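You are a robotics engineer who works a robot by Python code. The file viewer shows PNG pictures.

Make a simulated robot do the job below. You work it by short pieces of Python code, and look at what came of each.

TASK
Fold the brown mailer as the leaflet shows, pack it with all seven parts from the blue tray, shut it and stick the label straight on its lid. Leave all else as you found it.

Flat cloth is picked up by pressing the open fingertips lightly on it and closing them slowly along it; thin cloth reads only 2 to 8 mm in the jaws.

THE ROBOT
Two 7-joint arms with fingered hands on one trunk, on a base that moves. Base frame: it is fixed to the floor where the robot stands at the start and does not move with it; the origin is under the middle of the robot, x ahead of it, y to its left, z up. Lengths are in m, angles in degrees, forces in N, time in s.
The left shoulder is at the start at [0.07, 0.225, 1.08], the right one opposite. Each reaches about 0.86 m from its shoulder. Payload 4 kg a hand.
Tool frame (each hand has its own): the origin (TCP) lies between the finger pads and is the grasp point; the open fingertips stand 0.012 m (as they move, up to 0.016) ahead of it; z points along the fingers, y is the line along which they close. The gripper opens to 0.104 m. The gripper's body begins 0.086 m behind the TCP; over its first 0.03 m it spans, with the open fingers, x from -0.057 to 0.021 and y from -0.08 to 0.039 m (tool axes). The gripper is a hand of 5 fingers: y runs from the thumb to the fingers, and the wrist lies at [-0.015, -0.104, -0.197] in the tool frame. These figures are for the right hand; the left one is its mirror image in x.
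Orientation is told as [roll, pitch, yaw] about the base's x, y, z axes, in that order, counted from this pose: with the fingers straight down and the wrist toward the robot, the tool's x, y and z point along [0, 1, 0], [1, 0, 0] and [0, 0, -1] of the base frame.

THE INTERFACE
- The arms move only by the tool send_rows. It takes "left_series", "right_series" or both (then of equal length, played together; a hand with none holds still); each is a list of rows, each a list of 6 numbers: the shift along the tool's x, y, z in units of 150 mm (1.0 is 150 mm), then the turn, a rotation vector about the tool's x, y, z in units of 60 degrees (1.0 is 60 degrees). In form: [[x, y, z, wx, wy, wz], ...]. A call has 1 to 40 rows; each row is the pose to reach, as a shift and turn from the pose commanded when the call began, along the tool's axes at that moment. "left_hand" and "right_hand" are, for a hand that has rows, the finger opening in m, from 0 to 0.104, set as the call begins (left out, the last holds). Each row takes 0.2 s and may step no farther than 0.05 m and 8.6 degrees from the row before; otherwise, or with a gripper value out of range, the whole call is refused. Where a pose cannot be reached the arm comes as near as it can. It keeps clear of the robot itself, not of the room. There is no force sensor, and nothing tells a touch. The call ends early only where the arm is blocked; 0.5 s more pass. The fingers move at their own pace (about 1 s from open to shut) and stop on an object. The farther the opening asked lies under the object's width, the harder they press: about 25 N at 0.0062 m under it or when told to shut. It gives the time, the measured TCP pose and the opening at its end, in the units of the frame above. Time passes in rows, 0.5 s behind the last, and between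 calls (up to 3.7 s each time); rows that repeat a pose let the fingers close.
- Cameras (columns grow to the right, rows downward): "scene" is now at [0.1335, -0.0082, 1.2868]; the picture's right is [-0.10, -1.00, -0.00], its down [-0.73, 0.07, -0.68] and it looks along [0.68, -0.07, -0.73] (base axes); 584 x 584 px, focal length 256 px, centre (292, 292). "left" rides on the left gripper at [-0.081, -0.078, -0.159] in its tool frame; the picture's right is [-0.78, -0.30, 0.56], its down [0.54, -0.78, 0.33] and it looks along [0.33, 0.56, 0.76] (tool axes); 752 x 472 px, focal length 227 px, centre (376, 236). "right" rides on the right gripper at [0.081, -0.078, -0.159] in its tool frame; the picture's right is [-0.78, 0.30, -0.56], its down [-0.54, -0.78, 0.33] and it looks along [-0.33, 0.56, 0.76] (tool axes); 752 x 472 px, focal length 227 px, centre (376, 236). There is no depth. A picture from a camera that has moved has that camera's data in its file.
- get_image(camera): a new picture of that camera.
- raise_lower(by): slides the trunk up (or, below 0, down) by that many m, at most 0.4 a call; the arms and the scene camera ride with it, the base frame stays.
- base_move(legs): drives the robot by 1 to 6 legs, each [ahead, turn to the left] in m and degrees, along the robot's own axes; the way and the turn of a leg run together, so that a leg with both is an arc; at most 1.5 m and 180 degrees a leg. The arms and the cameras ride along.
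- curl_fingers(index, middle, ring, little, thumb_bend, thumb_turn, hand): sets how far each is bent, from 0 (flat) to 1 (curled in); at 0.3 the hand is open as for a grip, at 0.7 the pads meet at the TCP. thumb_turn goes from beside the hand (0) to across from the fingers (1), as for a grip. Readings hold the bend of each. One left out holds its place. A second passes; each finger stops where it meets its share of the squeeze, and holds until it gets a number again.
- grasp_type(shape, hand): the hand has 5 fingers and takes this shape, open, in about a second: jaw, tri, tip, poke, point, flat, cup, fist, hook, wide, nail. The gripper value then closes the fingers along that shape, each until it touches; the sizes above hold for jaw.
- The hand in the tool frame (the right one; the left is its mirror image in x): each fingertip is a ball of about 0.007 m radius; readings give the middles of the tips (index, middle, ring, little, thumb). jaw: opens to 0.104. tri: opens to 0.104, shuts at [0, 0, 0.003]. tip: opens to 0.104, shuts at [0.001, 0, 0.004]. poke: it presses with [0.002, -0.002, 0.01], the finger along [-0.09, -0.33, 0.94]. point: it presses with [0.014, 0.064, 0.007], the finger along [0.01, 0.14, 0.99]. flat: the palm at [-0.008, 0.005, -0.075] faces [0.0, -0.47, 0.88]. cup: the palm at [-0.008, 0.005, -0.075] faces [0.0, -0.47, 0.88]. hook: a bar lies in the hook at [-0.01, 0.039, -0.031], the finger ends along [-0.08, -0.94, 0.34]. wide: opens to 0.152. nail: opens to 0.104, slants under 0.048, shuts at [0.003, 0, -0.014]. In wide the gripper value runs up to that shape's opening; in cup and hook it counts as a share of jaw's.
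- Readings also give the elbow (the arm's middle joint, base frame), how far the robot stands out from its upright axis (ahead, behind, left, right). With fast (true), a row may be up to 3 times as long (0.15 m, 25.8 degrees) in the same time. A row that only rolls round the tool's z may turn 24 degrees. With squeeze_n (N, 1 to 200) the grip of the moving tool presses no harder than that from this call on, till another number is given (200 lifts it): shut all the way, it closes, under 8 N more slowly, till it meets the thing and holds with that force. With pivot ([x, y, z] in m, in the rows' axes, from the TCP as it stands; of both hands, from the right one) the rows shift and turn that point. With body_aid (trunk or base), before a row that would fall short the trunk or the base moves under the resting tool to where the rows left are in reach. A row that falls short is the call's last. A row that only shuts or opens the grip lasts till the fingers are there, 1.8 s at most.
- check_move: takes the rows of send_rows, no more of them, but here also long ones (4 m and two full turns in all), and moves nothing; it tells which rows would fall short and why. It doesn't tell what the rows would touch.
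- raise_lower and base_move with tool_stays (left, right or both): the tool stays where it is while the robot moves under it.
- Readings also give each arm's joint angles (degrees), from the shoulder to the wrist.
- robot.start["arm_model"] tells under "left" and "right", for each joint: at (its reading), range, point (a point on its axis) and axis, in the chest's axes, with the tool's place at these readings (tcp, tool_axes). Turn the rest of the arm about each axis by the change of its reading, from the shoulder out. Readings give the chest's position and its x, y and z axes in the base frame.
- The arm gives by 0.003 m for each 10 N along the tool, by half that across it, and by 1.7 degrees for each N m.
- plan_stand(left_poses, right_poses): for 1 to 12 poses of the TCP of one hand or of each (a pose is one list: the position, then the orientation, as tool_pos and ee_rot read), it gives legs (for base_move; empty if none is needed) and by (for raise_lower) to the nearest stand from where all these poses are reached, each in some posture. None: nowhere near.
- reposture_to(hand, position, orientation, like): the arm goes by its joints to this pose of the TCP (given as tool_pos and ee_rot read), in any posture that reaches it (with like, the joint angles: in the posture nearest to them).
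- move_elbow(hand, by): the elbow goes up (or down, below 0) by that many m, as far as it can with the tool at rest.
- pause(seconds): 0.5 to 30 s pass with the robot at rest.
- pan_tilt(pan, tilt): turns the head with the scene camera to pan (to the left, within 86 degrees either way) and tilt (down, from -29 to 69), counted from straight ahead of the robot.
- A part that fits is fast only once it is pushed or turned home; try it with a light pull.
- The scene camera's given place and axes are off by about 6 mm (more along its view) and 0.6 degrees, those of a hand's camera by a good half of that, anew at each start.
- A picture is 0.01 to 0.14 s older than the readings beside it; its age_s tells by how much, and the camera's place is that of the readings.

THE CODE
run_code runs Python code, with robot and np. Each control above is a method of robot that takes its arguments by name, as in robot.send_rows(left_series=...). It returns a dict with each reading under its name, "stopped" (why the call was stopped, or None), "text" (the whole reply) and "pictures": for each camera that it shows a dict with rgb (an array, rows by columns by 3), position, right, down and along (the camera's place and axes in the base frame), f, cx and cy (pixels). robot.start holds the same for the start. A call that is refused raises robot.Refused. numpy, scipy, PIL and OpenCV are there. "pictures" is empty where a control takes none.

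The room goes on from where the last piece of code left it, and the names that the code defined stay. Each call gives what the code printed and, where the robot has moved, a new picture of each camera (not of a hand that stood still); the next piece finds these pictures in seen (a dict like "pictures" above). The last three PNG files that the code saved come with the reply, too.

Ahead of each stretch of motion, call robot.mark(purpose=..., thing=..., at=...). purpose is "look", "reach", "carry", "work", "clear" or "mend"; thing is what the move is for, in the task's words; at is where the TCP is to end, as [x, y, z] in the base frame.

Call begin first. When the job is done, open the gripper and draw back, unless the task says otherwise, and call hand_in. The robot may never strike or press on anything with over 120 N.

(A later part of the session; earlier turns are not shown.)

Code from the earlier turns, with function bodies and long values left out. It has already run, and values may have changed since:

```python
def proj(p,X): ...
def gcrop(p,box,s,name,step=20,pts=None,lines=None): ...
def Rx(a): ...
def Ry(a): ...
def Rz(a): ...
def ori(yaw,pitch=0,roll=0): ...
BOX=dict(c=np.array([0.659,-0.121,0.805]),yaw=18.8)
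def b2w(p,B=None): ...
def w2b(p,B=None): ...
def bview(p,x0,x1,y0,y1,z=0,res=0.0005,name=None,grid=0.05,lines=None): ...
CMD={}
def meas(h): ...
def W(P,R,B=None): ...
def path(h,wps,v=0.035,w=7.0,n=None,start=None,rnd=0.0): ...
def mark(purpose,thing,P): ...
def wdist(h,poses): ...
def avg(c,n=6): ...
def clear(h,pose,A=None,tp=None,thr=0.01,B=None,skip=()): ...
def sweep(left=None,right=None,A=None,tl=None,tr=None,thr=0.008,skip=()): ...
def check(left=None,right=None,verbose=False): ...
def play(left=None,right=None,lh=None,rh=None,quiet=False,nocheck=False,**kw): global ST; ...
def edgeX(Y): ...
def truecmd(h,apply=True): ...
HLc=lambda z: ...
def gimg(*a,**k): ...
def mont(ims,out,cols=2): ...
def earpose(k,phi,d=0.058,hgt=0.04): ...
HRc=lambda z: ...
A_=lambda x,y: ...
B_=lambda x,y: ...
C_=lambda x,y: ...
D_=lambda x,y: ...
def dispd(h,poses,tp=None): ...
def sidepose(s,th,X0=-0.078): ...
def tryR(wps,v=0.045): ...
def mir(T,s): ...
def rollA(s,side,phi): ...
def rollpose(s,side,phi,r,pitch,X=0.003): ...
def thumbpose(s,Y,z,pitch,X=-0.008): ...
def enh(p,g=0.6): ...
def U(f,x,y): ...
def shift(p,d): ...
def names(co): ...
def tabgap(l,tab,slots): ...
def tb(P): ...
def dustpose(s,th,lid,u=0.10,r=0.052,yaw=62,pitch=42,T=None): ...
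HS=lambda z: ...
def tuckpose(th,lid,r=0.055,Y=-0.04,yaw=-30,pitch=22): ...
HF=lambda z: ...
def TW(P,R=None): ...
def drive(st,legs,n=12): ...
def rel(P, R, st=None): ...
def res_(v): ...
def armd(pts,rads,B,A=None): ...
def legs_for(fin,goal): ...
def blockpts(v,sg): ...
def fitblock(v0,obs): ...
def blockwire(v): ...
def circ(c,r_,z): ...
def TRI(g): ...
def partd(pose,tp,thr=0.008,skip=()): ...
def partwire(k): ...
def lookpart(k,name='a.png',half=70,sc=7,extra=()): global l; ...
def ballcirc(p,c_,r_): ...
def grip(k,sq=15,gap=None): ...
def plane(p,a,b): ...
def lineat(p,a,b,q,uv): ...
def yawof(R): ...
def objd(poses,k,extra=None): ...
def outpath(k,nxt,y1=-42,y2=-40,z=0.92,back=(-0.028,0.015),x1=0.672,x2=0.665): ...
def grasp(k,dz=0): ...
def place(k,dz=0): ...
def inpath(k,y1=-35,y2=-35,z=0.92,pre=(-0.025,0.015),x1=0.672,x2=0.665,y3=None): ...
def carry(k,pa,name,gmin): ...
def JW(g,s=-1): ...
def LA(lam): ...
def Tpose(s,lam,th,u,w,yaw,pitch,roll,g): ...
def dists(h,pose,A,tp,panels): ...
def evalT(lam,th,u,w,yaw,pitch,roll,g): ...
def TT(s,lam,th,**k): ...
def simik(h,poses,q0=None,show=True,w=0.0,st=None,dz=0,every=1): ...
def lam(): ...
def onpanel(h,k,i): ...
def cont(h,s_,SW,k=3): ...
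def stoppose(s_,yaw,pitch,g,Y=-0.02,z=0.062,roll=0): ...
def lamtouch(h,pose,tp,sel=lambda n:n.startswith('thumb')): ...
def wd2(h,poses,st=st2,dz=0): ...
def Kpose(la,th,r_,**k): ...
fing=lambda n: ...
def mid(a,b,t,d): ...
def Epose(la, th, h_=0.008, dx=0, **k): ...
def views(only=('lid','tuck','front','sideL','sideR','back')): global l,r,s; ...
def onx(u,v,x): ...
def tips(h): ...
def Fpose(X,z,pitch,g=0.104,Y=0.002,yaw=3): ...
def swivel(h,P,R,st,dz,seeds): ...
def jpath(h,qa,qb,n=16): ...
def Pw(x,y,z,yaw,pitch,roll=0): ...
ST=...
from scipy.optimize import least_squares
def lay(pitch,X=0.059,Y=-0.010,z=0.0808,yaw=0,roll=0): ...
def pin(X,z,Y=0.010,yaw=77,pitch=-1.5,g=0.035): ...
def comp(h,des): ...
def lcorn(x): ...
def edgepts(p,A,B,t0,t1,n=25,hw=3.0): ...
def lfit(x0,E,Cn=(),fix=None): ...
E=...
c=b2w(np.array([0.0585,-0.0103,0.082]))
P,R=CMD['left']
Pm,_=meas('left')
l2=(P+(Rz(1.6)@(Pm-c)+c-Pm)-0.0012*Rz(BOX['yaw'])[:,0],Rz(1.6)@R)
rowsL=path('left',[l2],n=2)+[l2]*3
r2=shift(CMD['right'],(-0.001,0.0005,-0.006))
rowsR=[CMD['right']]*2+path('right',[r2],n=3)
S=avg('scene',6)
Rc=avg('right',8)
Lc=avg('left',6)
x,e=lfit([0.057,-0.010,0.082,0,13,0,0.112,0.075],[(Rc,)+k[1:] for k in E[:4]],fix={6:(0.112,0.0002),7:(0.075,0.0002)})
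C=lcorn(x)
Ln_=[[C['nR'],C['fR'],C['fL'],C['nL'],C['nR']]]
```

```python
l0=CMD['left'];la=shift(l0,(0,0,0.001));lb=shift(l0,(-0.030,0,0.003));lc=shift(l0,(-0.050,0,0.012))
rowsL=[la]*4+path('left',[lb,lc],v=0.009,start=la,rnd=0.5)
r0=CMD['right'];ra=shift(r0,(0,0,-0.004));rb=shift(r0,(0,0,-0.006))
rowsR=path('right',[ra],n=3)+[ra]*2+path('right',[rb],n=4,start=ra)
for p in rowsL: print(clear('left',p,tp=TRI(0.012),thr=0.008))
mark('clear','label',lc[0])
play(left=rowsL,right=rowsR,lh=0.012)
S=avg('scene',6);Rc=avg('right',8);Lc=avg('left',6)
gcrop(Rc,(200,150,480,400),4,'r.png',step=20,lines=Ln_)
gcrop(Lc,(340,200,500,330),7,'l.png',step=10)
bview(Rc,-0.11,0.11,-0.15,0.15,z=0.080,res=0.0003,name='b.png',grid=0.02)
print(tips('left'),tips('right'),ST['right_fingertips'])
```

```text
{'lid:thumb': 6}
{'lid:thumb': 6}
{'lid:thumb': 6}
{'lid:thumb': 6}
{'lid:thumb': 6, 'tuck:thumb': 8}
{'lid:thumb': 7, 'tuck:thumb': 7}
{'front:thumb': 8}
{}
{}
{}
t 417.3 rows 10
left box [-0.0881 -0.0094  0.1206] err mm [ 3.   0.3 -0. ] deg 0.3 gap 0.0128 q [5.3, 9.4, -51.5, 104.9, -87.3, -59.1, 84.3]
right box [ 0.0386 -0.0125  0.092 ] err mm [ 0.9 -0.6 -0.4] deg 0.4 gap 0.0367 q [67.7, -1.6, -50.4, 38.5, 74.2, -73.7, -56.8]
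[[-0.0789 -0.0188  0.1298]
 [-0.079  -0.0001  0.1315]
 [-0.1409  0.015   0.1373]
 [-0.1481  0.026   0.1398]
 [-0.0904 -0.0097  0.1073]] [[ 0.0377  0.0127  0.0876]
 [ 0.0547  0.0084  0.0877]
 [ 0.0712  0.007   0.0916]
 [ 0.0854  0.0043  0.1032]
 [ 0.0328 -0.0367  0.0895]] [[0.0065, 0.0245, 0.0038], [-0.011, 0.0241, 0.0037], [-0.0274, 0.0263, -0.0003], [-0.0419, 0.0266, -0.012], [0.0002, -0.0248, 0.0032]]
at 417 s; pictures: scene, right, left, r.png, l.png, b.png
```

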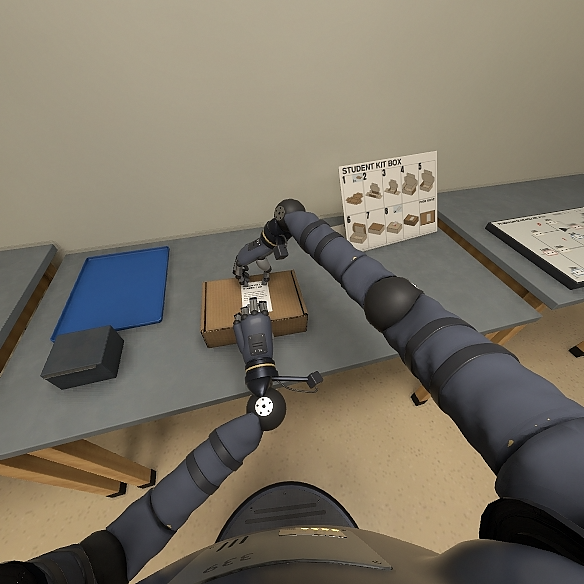

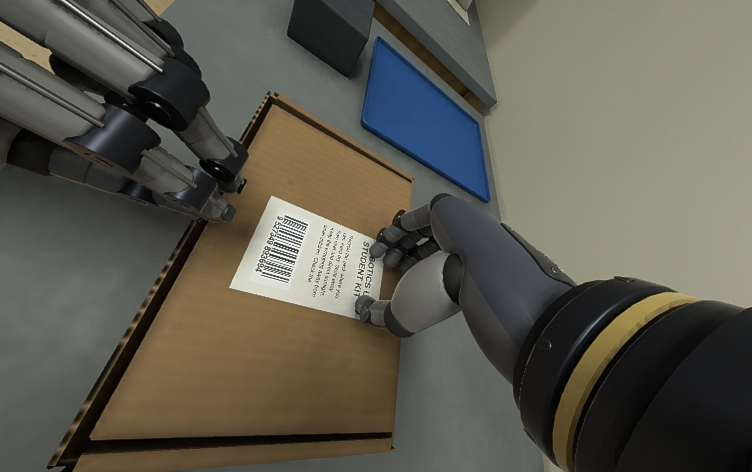

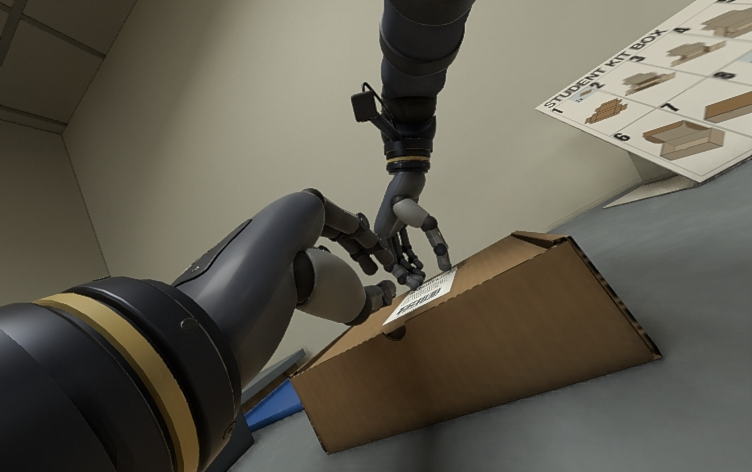

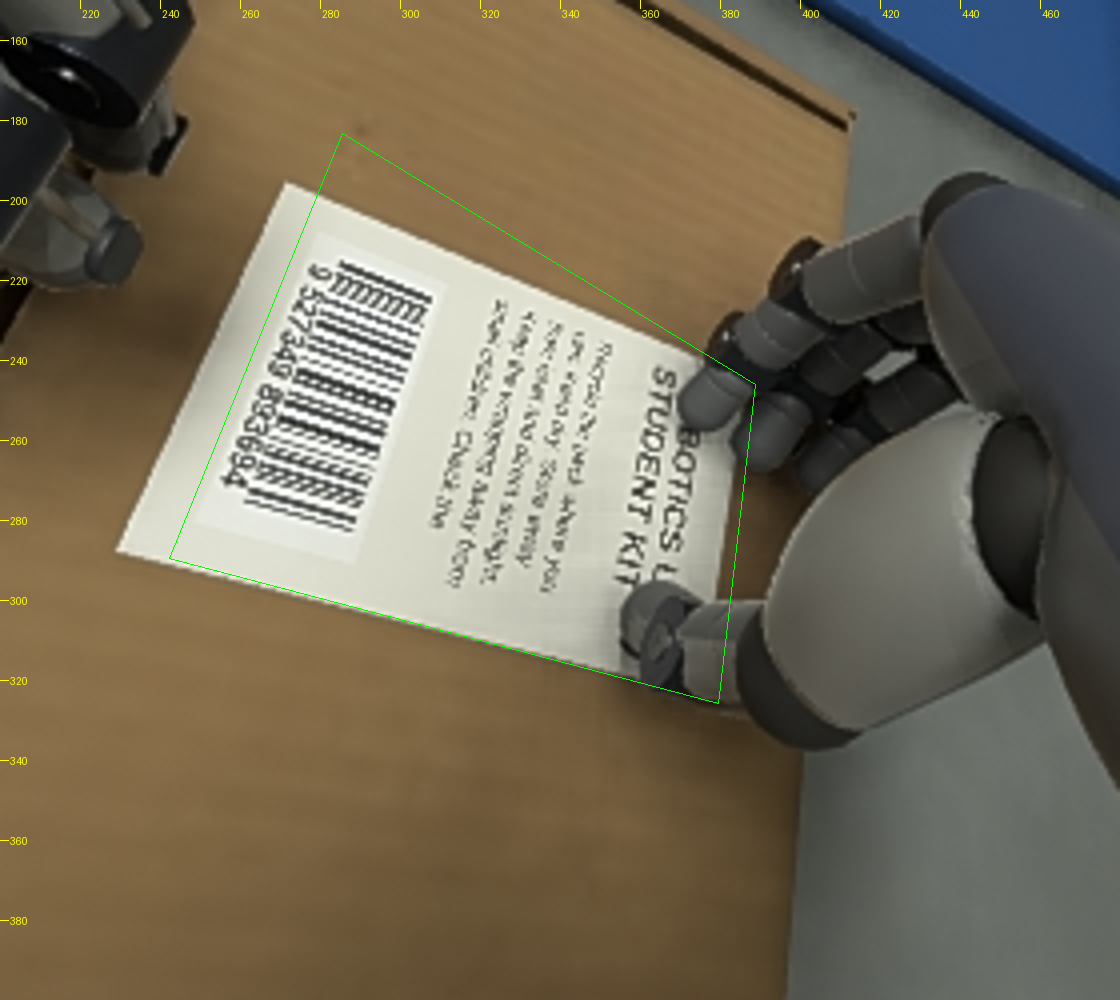

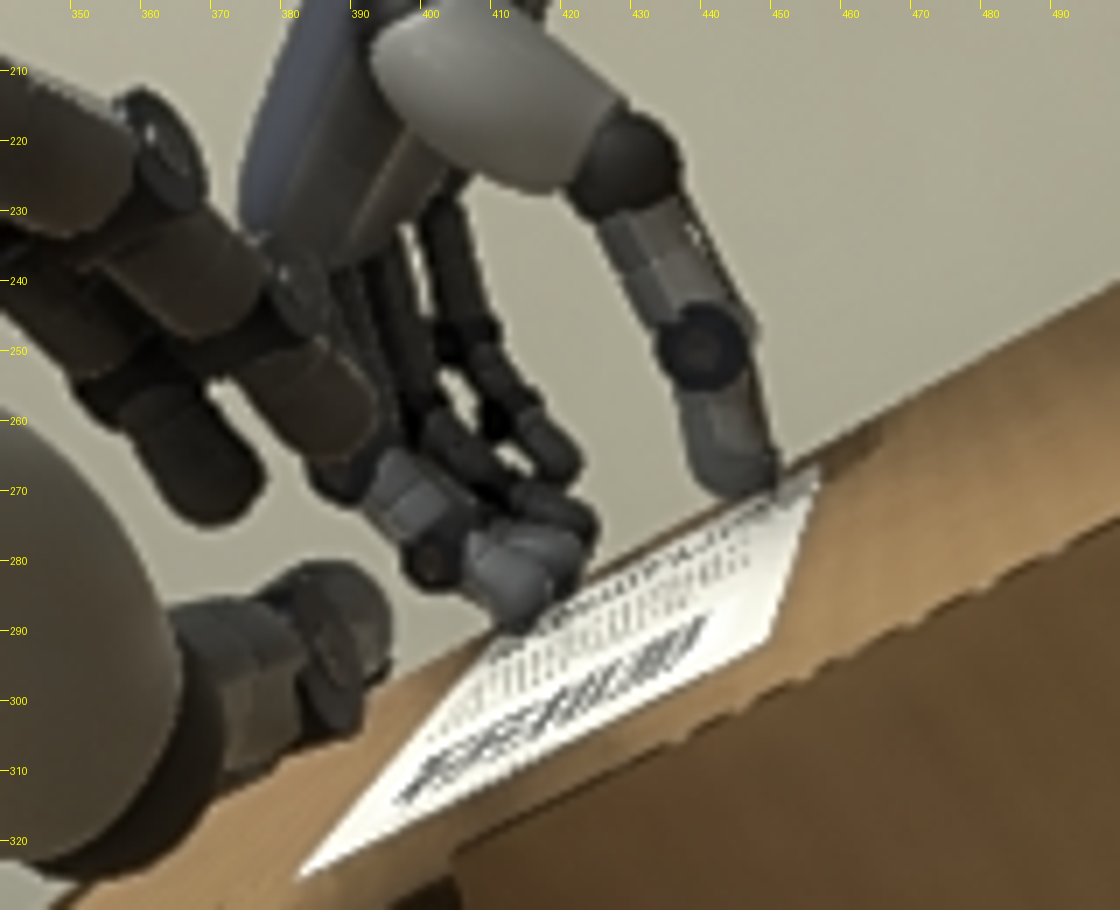

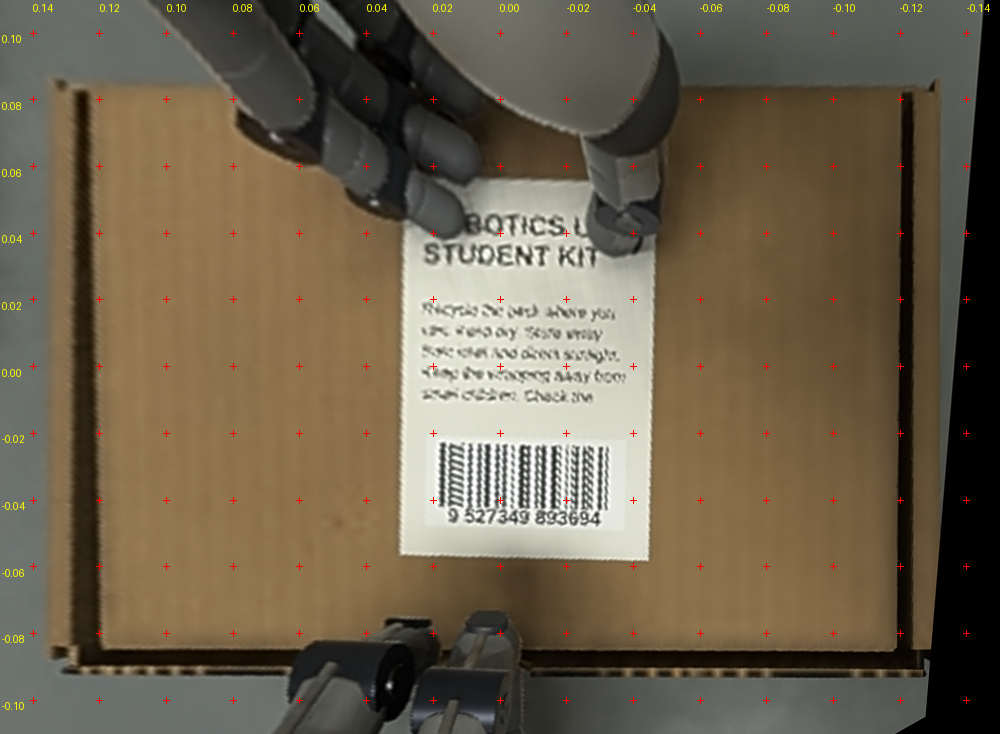

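```python
def rp(X,z,pitch=0.5,Y=0.015): return comp('right',pin(X,z,Y=Y,pitch=pitch))
r0=CMD['right']
p1=rp(0.0378,0.0838,pitch=0.0,Y=0.0127)
K=[]
K+=path('right',[p1],n=2)+[p1]
u1=rp(0.036,0.0935,Y=0.013);u1b=rp(0.016,0.098);u2=rp(-0.003,0.0935);p2=rp(-0.003,0.0825)
K+=[u1,u1b,u2]+path('right',[p2],n=2,start=u2)+[p2]
u3=rp(-0.005,0.0925);u3b=rp(-0.023,0.097);u4=rp(-0.041,0.0925);p3=rp(-0.041,0.0810)
K+=[u3,u3b,u4]+path('right',[p3],n=2,start=u4)+[p3]
Lend=W((-0.215,0.17,0.19),ori(-5,50))
rowsL=path('left',[shift(CMD['left'],(-0.04,0.015,0.02)),Lend],v=0.032,w=5,rnd=1.0)
print(len(rowsL),len(K));simik('left',rowsL,every=3)
sweep(left=rowsL,right=K,skip=('lid',))
mark('work','label',p3[0])
play(left=rowsL,right=K,lh=0.06)
S=avg('scene',6);Rc=avg('right',8)
bview(Rc,-0.11,0.11,-0.15,0.15,z=0.079,res=0.0003,name='b.png',grid=0.02)
print(tips('right'),ST['right_fingertips'])
```

```text
8 15
[  2.  11. -52. 111. -88. -60.  82.] err 0 margin 33 elbow [-0.49  0.28  0.07]
[ -7.  23. -49. 131. -77. -60.  71.] err 0 margin 13 elbow [-0.53  0.35  0.09]
[-18.  40. -39. 144. -62. -62.  69.] err 45 margin 0 elbow [-0.56  0.45  0.14]
[-25.  50. -33. 144. -59. -63.  74.] err 92 margin 0 elbow [-0.56  0.49  0.19]
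CHECK ['left hand would fall short: row 7, 8, 9, 10, 11, 12, 13, 14, 15 (row 7: joint 4 at its end (1 is at the shoulder); short by 0.024 m and 2.0 degrees; the last pose is in reach with the trunk moved by 0.1 m; with body_aid the robot looks for a place from which the rows are in reach)']
Traceback (most recent call last):
  File "code258", line 15, in <module>
    play(left=rowsL,right=K,lh=0.06)
    ~~~~^^^^^^^^^^^^^^^^^^^^^^^^^^^^
  File "code29", line 15, in play
    if not nocheck and not check(left,right): raise RuntimeError('not in reach')
                                              ^^^^^^^^^^^^^^^^^^^^^^^^^^^^^^^^^^
RuntimeError: not in reach
at 417 s; pictures: scene
```

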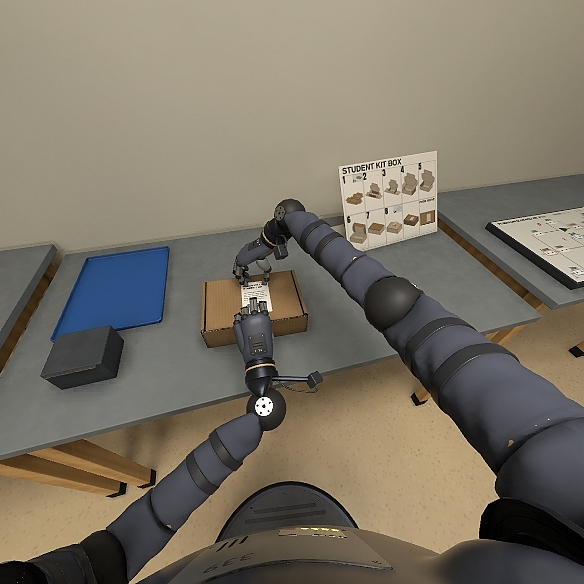

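```python
for Lend in (W((-0.12,0.22,0.17),ori(-15,55)),W((-0.13,0.22,0.17),ori(-25,50)),W((-0.11,0.24,0.18),ori(-10,55))):
    rowsL=path('left',[shift(CMD['left'],(-0.03,0.03,0.02)),Lend],v=0.032,w=5,rnd=1.0)
    print(len(rowsL),wdist('left',rowsL).round(3),check(left=rowsL));simik('left',rowsL,every=4)
    sweep(left=rowsL,right=K,tl=TRI(0.04),skip=('lid',))
    print([clear('left',p,tp=TRI(0.06),thr=0.012) for p in rowsL])
```

```text
8 [0.393 0.364 0.337 0.315 0.297 0.285 0.279 0.279] True
[  2.  13. -51. 112. -87. -60.  82.] err 0 margin 32 elbow [-0.49  0.29  0.07]
[ -6.  39. -39. 132. -65. -51.  83.] err 0 margin 12 elbow [-0.51  0.43  0.13]
[-20.  66. -20. 136. -58. -42. 106.] err 0 margin 8 elbow [-0.51  0.54  0.26]
[{}, {}, {}, {}, {}, {}, {}, {}]
8 [0.393 0.361 0.33  0.304 0.286 0.275 0.274 0.281] True
[  2.  13. -51. 112. -87. -60.  82.] err 0 margin 32 elbow [-0.49  0.29  0.07]
[ -6.  44. -37. 134. -58. -47.  82.] err 0 margin 10 elbow [-0.5   0.46  0.15]
[-30.  78.  -9. 135. -60. -33. 119.] err 0 margin 9 elbow [-0.5   0.56  0.32]
[{}, {}, {}, {}, {}, {}, {}, {}]
9 [0.393 0.367 0.342 0.321 0.304 0.29  0.28  0.275 0.275] True
[  2.  13. -51. 112. -87. -60.  82.] err 0 margin 32 elbow [-0.49  0.29  0.07]
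[ -5.  34. -40. 131. -67. -53.  80.] err 0 margin 13 elbow [-0.51  0.41  0.12]
[-20.  66. -16. 136. -53. -46. 102.] err 0 margin 8 elbow [-0.51  0.53  0.26]
[{}, {}, {}, {}, {}, {}, {}, {}, {}]
at 417 s; pictures: scene
```

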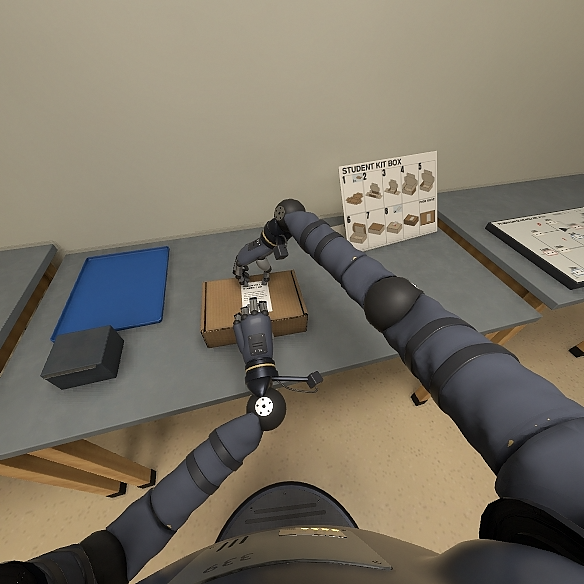

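```python
Lend=W((-0.115,0.21,0.17),ori(-12,60))
rowsL=path('left',[shift(CMD['left'],(-0.025,0.03,0.022)),Lend],v=0.032,w=5,rnd=1.0)
print(wdist('left',rowsL).round(3))
mark('work','label',p3[0])
play(left=rowsL,right=K,lh=0.03)
S=avg('scene',6);Rc=avg('right',8)
bview(Rc,-0.11,0.11,-0.15,0.15,z=0.079,res=0.0003,name='b.png',grid=0.02)
print(tips('right'),ST['right_fingertips'])
```

```text
[0.393 0.367 0.344 0.325 0.31  0.298 0.291 0.29 ]
t 420.4 rows 15
left box [-0.1131  0.2097  0.1677] err mm [ 1.9 -0.3 -2.3] deg 0.2 gap 0.0318 q [-14.8, 59.6, -26.6, 132.7, -67.0, -45.8, 106.3]
right box [-0.0396 -0.0103  0.0894] err mm [ 1.9 -0.7  4.5] deg 0.6 gap 0.035 q [56.6, 11.7, -53.7, 73.0, 71.8, -73.4, -38.5]
[[-0.0401  0.0149  0.0853]
 [-0.0234  0.0106  0.0859]
 [-0.0069  0.0089  0.09  ]
 [ 0.0072  0.0059  0.1018]
 [-0.0446 -0.0354  0.0858]] [[0.0063, 0.0244, 0.0041], [-0.011, 0.0241, 0.0037], [-0.0274, 0.0263, -0.0003], [-0.0419, 0.0266, -0.012], [-0.0009, -0.0256, 0.0035]]
at 420 s; pictures: scene, right, left, b.png
```

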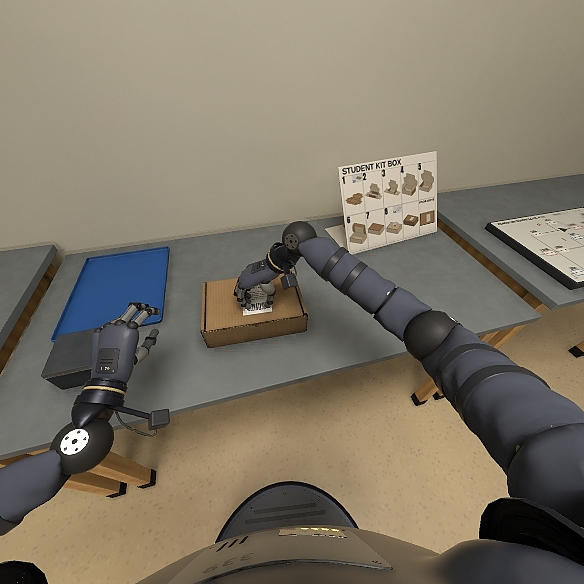

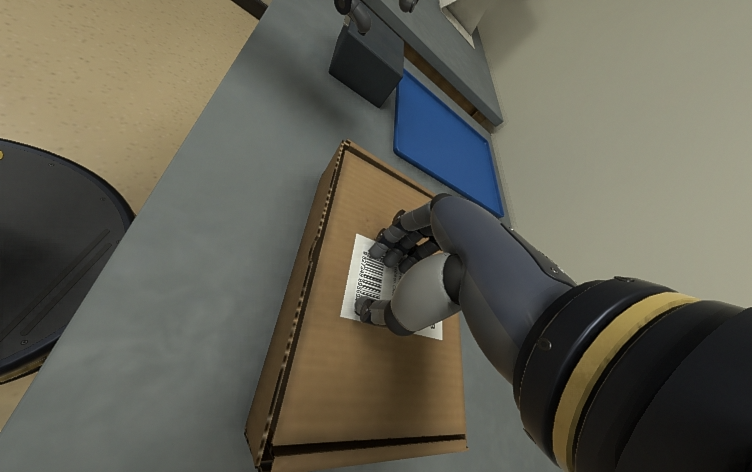

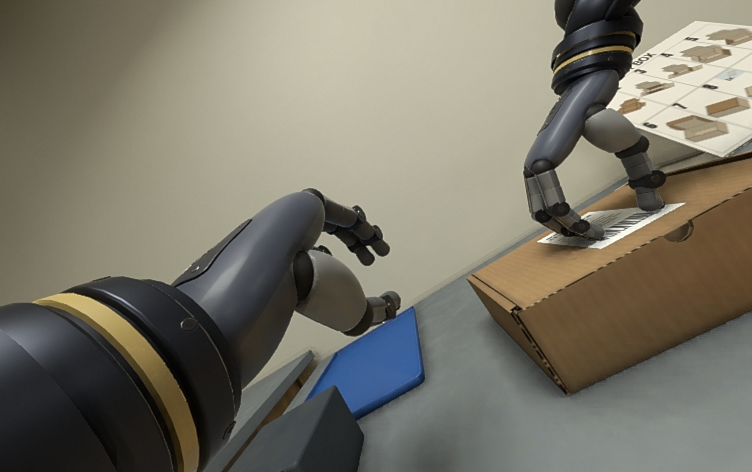

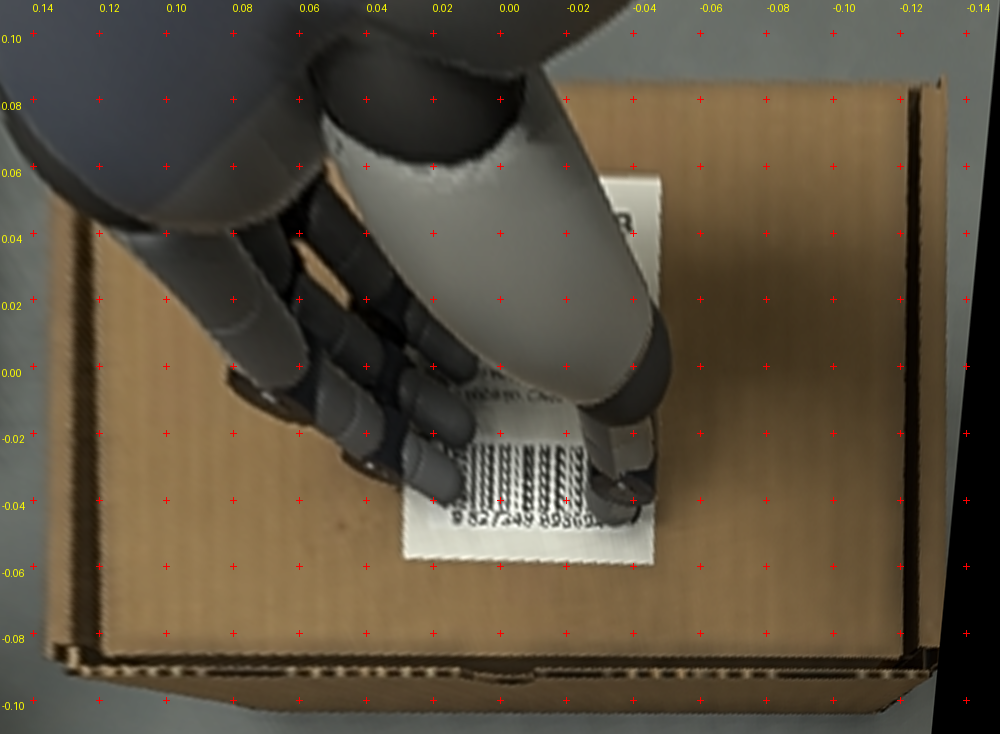

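```python
r0=CMD['right']
a=shift(r0,(0,0,0.0058));b=shift(a,(0.014,0,0.0002));c_=shift(b,(0,0,0.012));d_=shift(b,(0,-0.01,0.05))
rows=path('right',[a],n=2)+path('right',[b],n=4,start=a)
mark('work','label',b[0])
play(right=rows)
S=avg('scene',6);Rc=avg('right',8)
bview(Rc,-0.11,0.11,-0.15,0.15,z=0.079,res=0.0003,name='b.png',grid=0.02)
print(tips('right'),ST['right_fingertips'])
```

```text
t 422.1 rows 6
right box [-0.0255 -0.0095  0.0891] err mm [ 2.   0.2 -1.8] deg 0.3 gap 0.0338 q [58.1, 10.1, -53.2, 68.4, 72.7, -73.6, -41.1]
[[-0.0261  0.0157  0.085 ]
 [-0.0093  0.0115  0.0855]
 [ 0.0071  0.0099  0.0895]
 [ 0.0213  0.0069  0.1013]
 [-0.0307 -0.0339  0.0864]] [[0.0063, 0.0244, 0.0041], [-0.011, 0.0241, 0.0037], [-0.0274, 0.0263, -0.0003], [-0.0419, 0.0266, -0.012], [-0.0005, -0.025, 0.0027]]
at 422 s; pictures: scene, right, b.png
```

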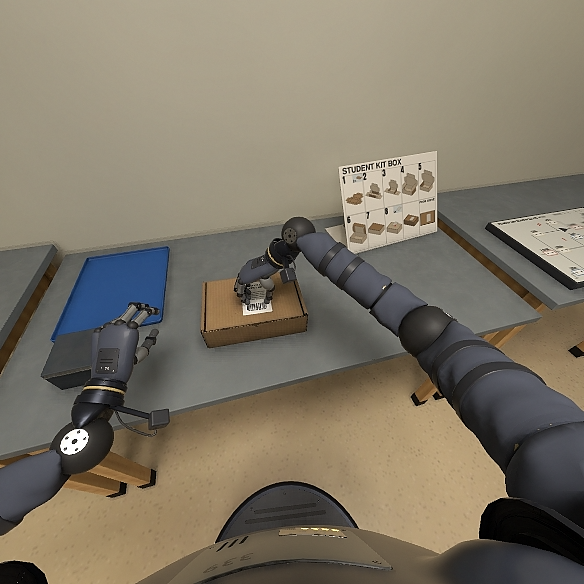

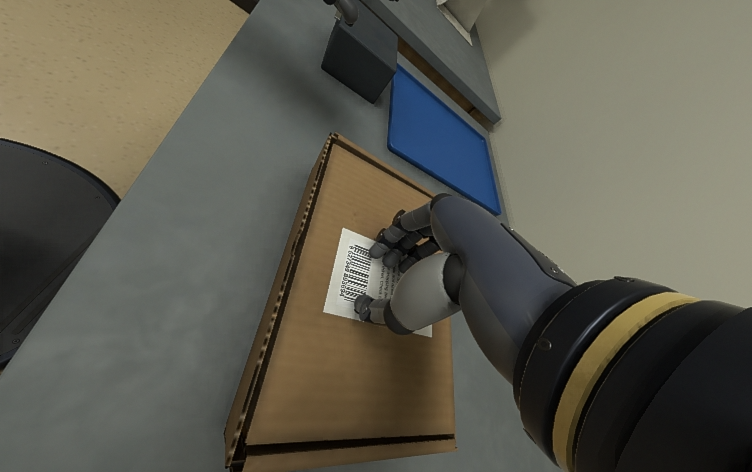

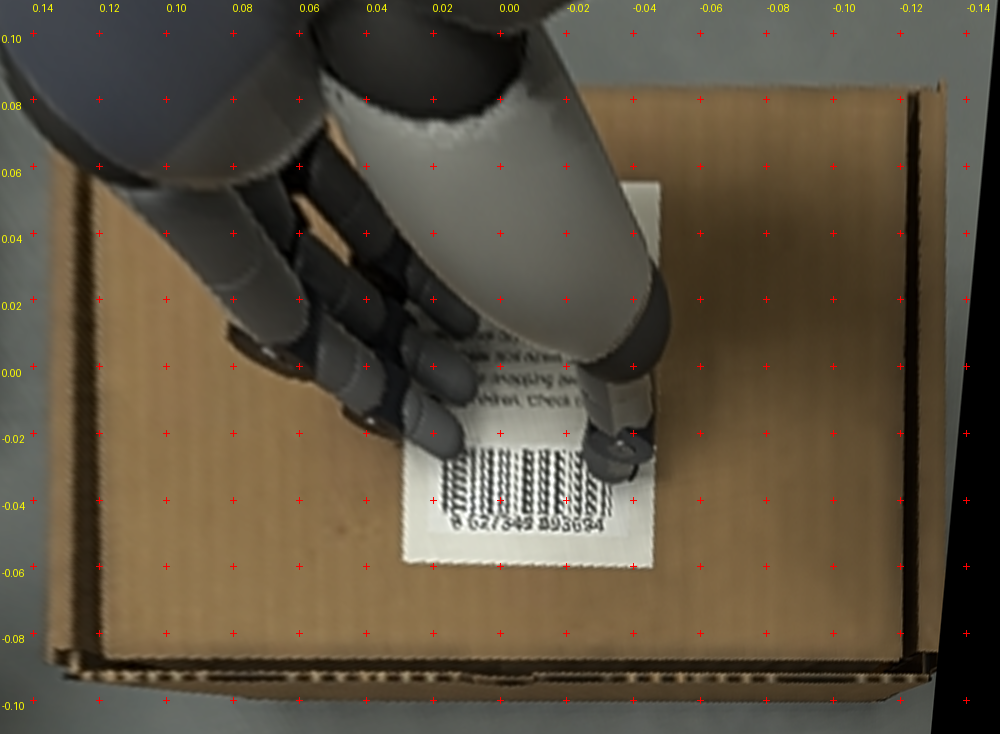

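```python
r0=CMD['right']
up=shift(r0,(0,0,0.03));Rend=W((-0.10,-0.20,0.20),ori(60,10))
rows=path('right',[up+(0.012,),shift(r0,(-0.01,-0.04,0.075)),Rend],v=0.035,rnd=0.8)
print(len(rows),check(right=rows));simik('right',rows,every=4)
mark('clear','label',Rend[0])
play(right=rows[:3],quiet=True) if False else None
print([clear('right',p,tp=JW(0.07,-1),thr=0.01) for p in rows])
```

```text
9 True
[ 59.  10. -53.  70.  73. -75. -40.] err 0 margin 33 elbow [-0.29 -0.29  0.24]
[ 60.  21. -47.  83.  78. -81. -34.] err 0 margin 34 elbow [-0.3  -0.35  0.25]
[ 46.  44. -32. 104.  85. -75. -27.] err 0 margin 40 elbow [-0.4  -0.45  0.24]
[{}, {}, {}, {}, {}, {}, {}, {}, {}]
at 422 s; pictures: scene
```

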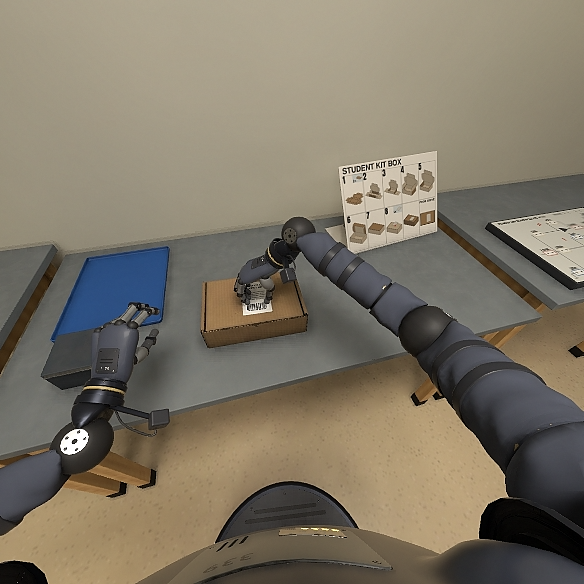

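```python
mark('clear','label',rows[4][0])
play(right=rows[:5])
S=avg('scene',8);Rc=avg('right',8);Lc=avg('left',6)
bview(Rc,-0.11,0.11,-0.15,0.15,z=0.079,res=0.0003,name='b.png',grid=0.02)
gcrop(S,(180,240,330,370),7,'s.png',step=10)
gcrop(Lc,(440,130,752,420),3.5,'l.png',step=20)
```

```text
t 423.5 rows 5
right box [-0.0453 -0.074   0.1717] err mm [ 2.2 -0.5  0.5] deg 0.2 gap 0.0341 q [59.8, 20.6, -46.8, 82.6, 77.6, -81.6, -34.4]
at 423 s; pictures: scene, right, b.png, s.png, l.png
```

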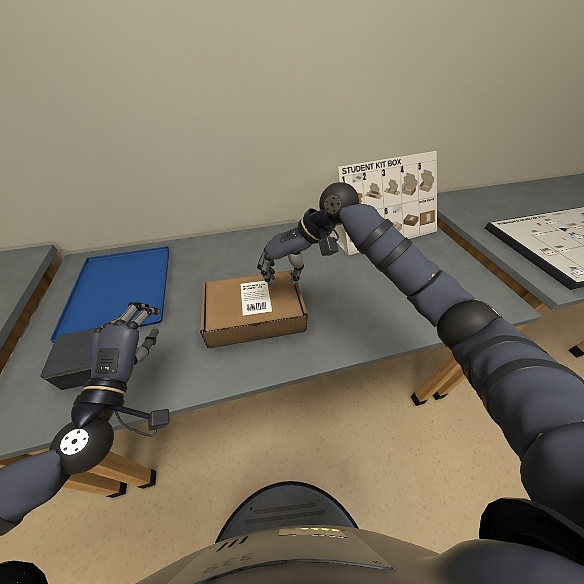

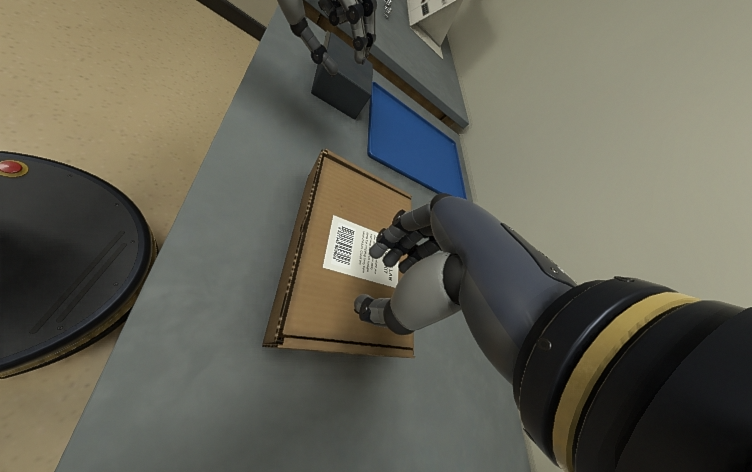

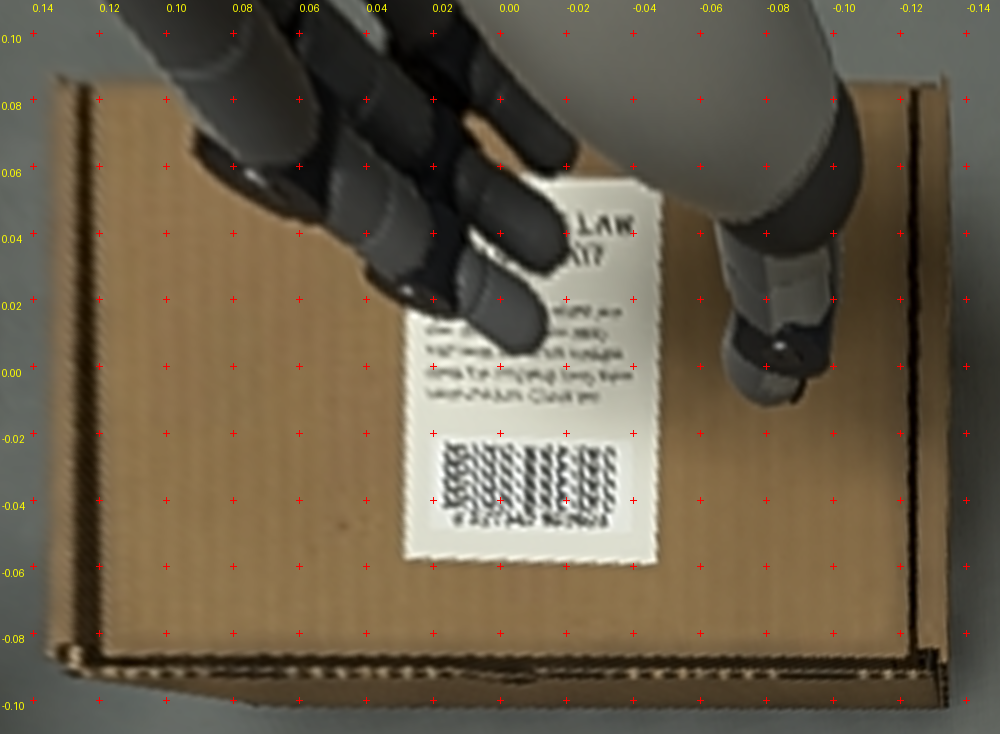

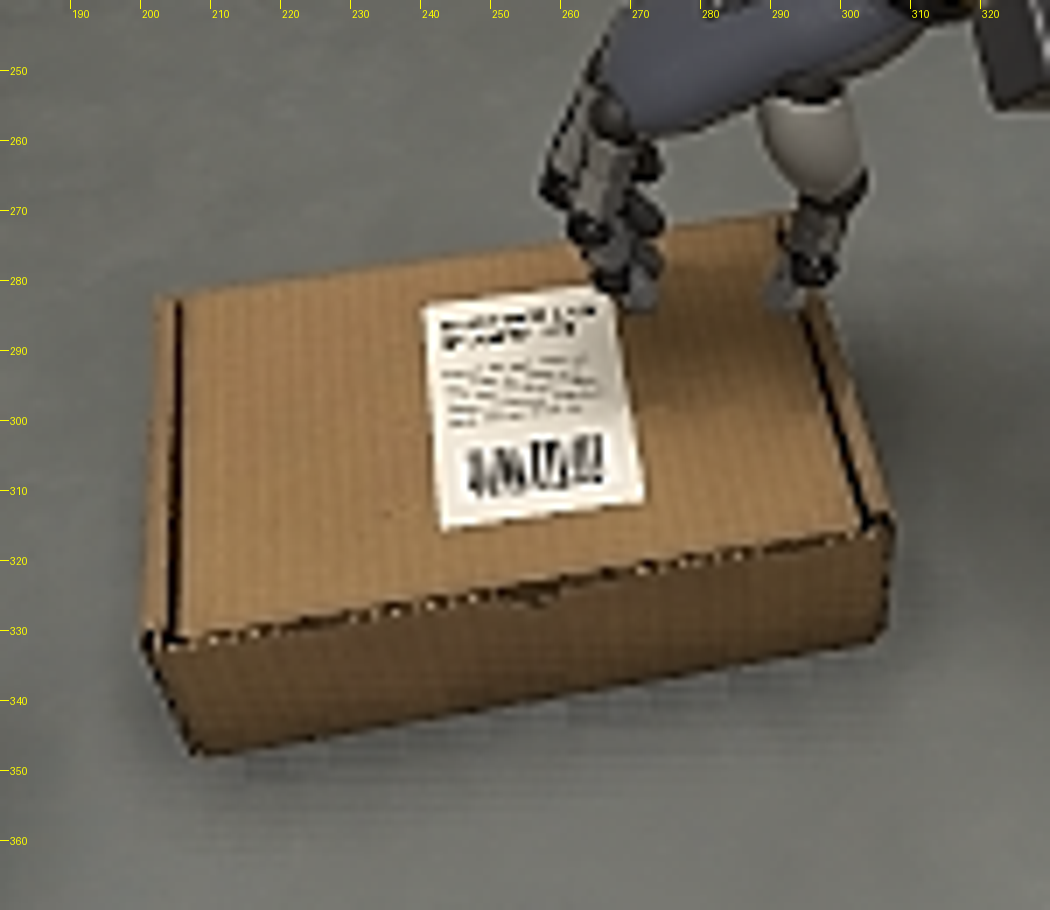

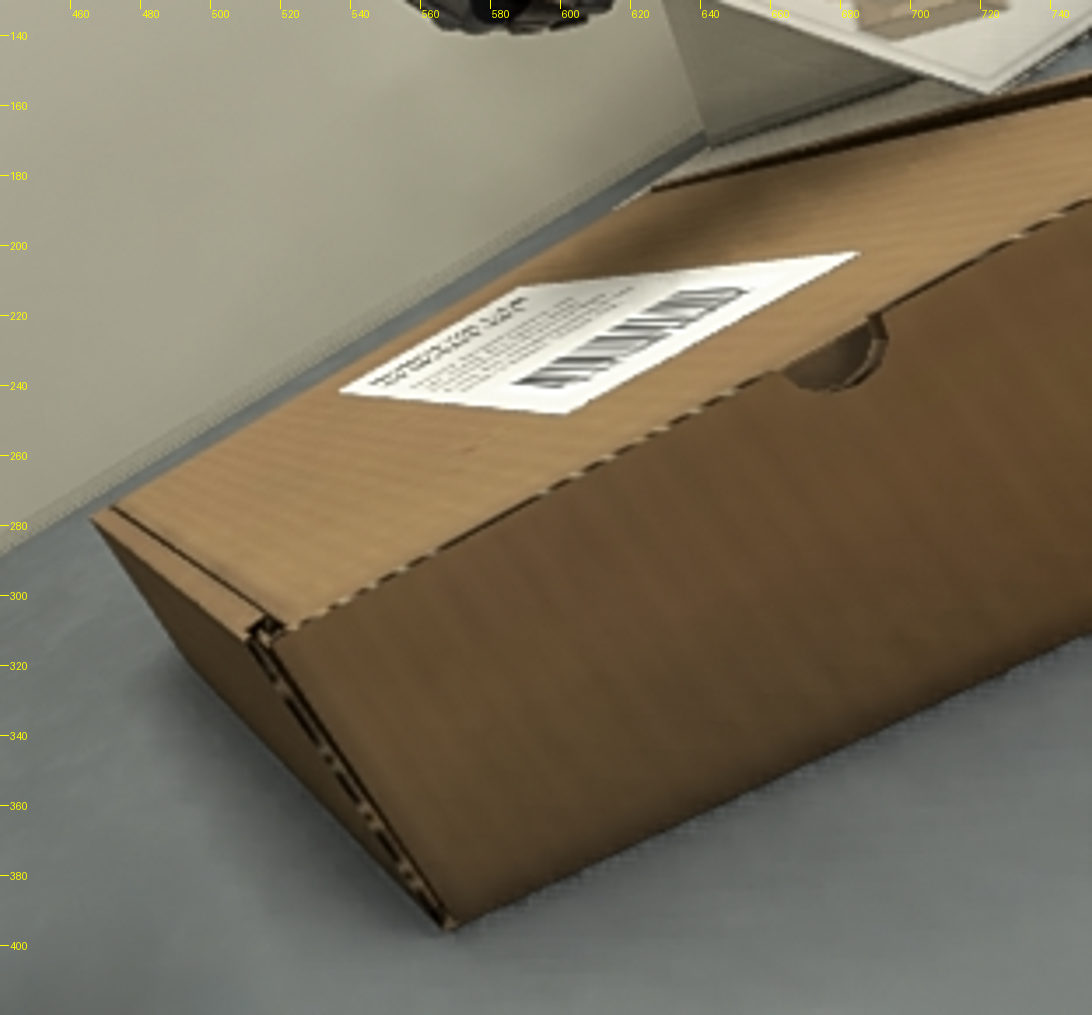

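```python
Rend=W((-0.13,-0.25,0.21),ori(55,12))
rowsR=path('right',[Rend],v=0.035)
Le=W((-0.12,0.235,0.185),ori(-12,62))
rowsL=path('left',[Le],n=len(rowsR))
print(wdist('left',rowsL).round(3),wdist('right',rowsR).round(3))
mark('clear','mailer',Rend[0])
play(left=rowsL,right=rowsR,lh=0.1,rh=0.1)
S=avg('scene',8);Rc=avg('right',8);Lc=avg('left',6)
bview(S,-0.11,0.11,-0.15,0.15,z=0.079,res=0.0003,name='b.png',grid=0.02)
gcrop(S,(0,100,584,450),2,'s.png')
bview(Rc,-0.11,0.11,-0.15,0.15,z=0.079,res=0.0003,name='b2.png',grid=0.02)
EE=[(S,a,b,0.08,0.92) for a,b in (('nR','fR'),('nL','fL'),('fL','fR'),('nR','nL'))]
x,e=lfit([0.056,-0.010,0.080,-1,0,0,0.114,0.076],EE,fix={2:(0.080,0.0001),4:(-0.7,0.01),5:(0,0.01)});print(x.round(4),e)
```

```text
[0.289 0.288 0.287 0.286 0.286 0.285] [0.482 0.461 0.442 0.426 0.412 0.402]
t 425.9 rows 6
left box [-0.1169  0.2332  0.1842] err mm [ 3.1 -1.8 -0.8] deg 0.2 gap 0.0979 q [-20.9, 65.8, -20.8, 134.0, -70.2, -47.6, 114.4]
right box [-0.129  -0.2527  0.2071] err mm [ 1.  -2.7 -2.9] deg 0.3 gap 0.095 q [38.6, 54.7, -25.3, 109.0, 90.8, -71.0, -26.9]
[ 0.0405 -0.0109  0.08   -1.1025 -0.7    -0.      0.1013  0.0762] 0.773613815673938
at 426 s; pictures: scene, right, left, b.png, s.png, b2.png
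```

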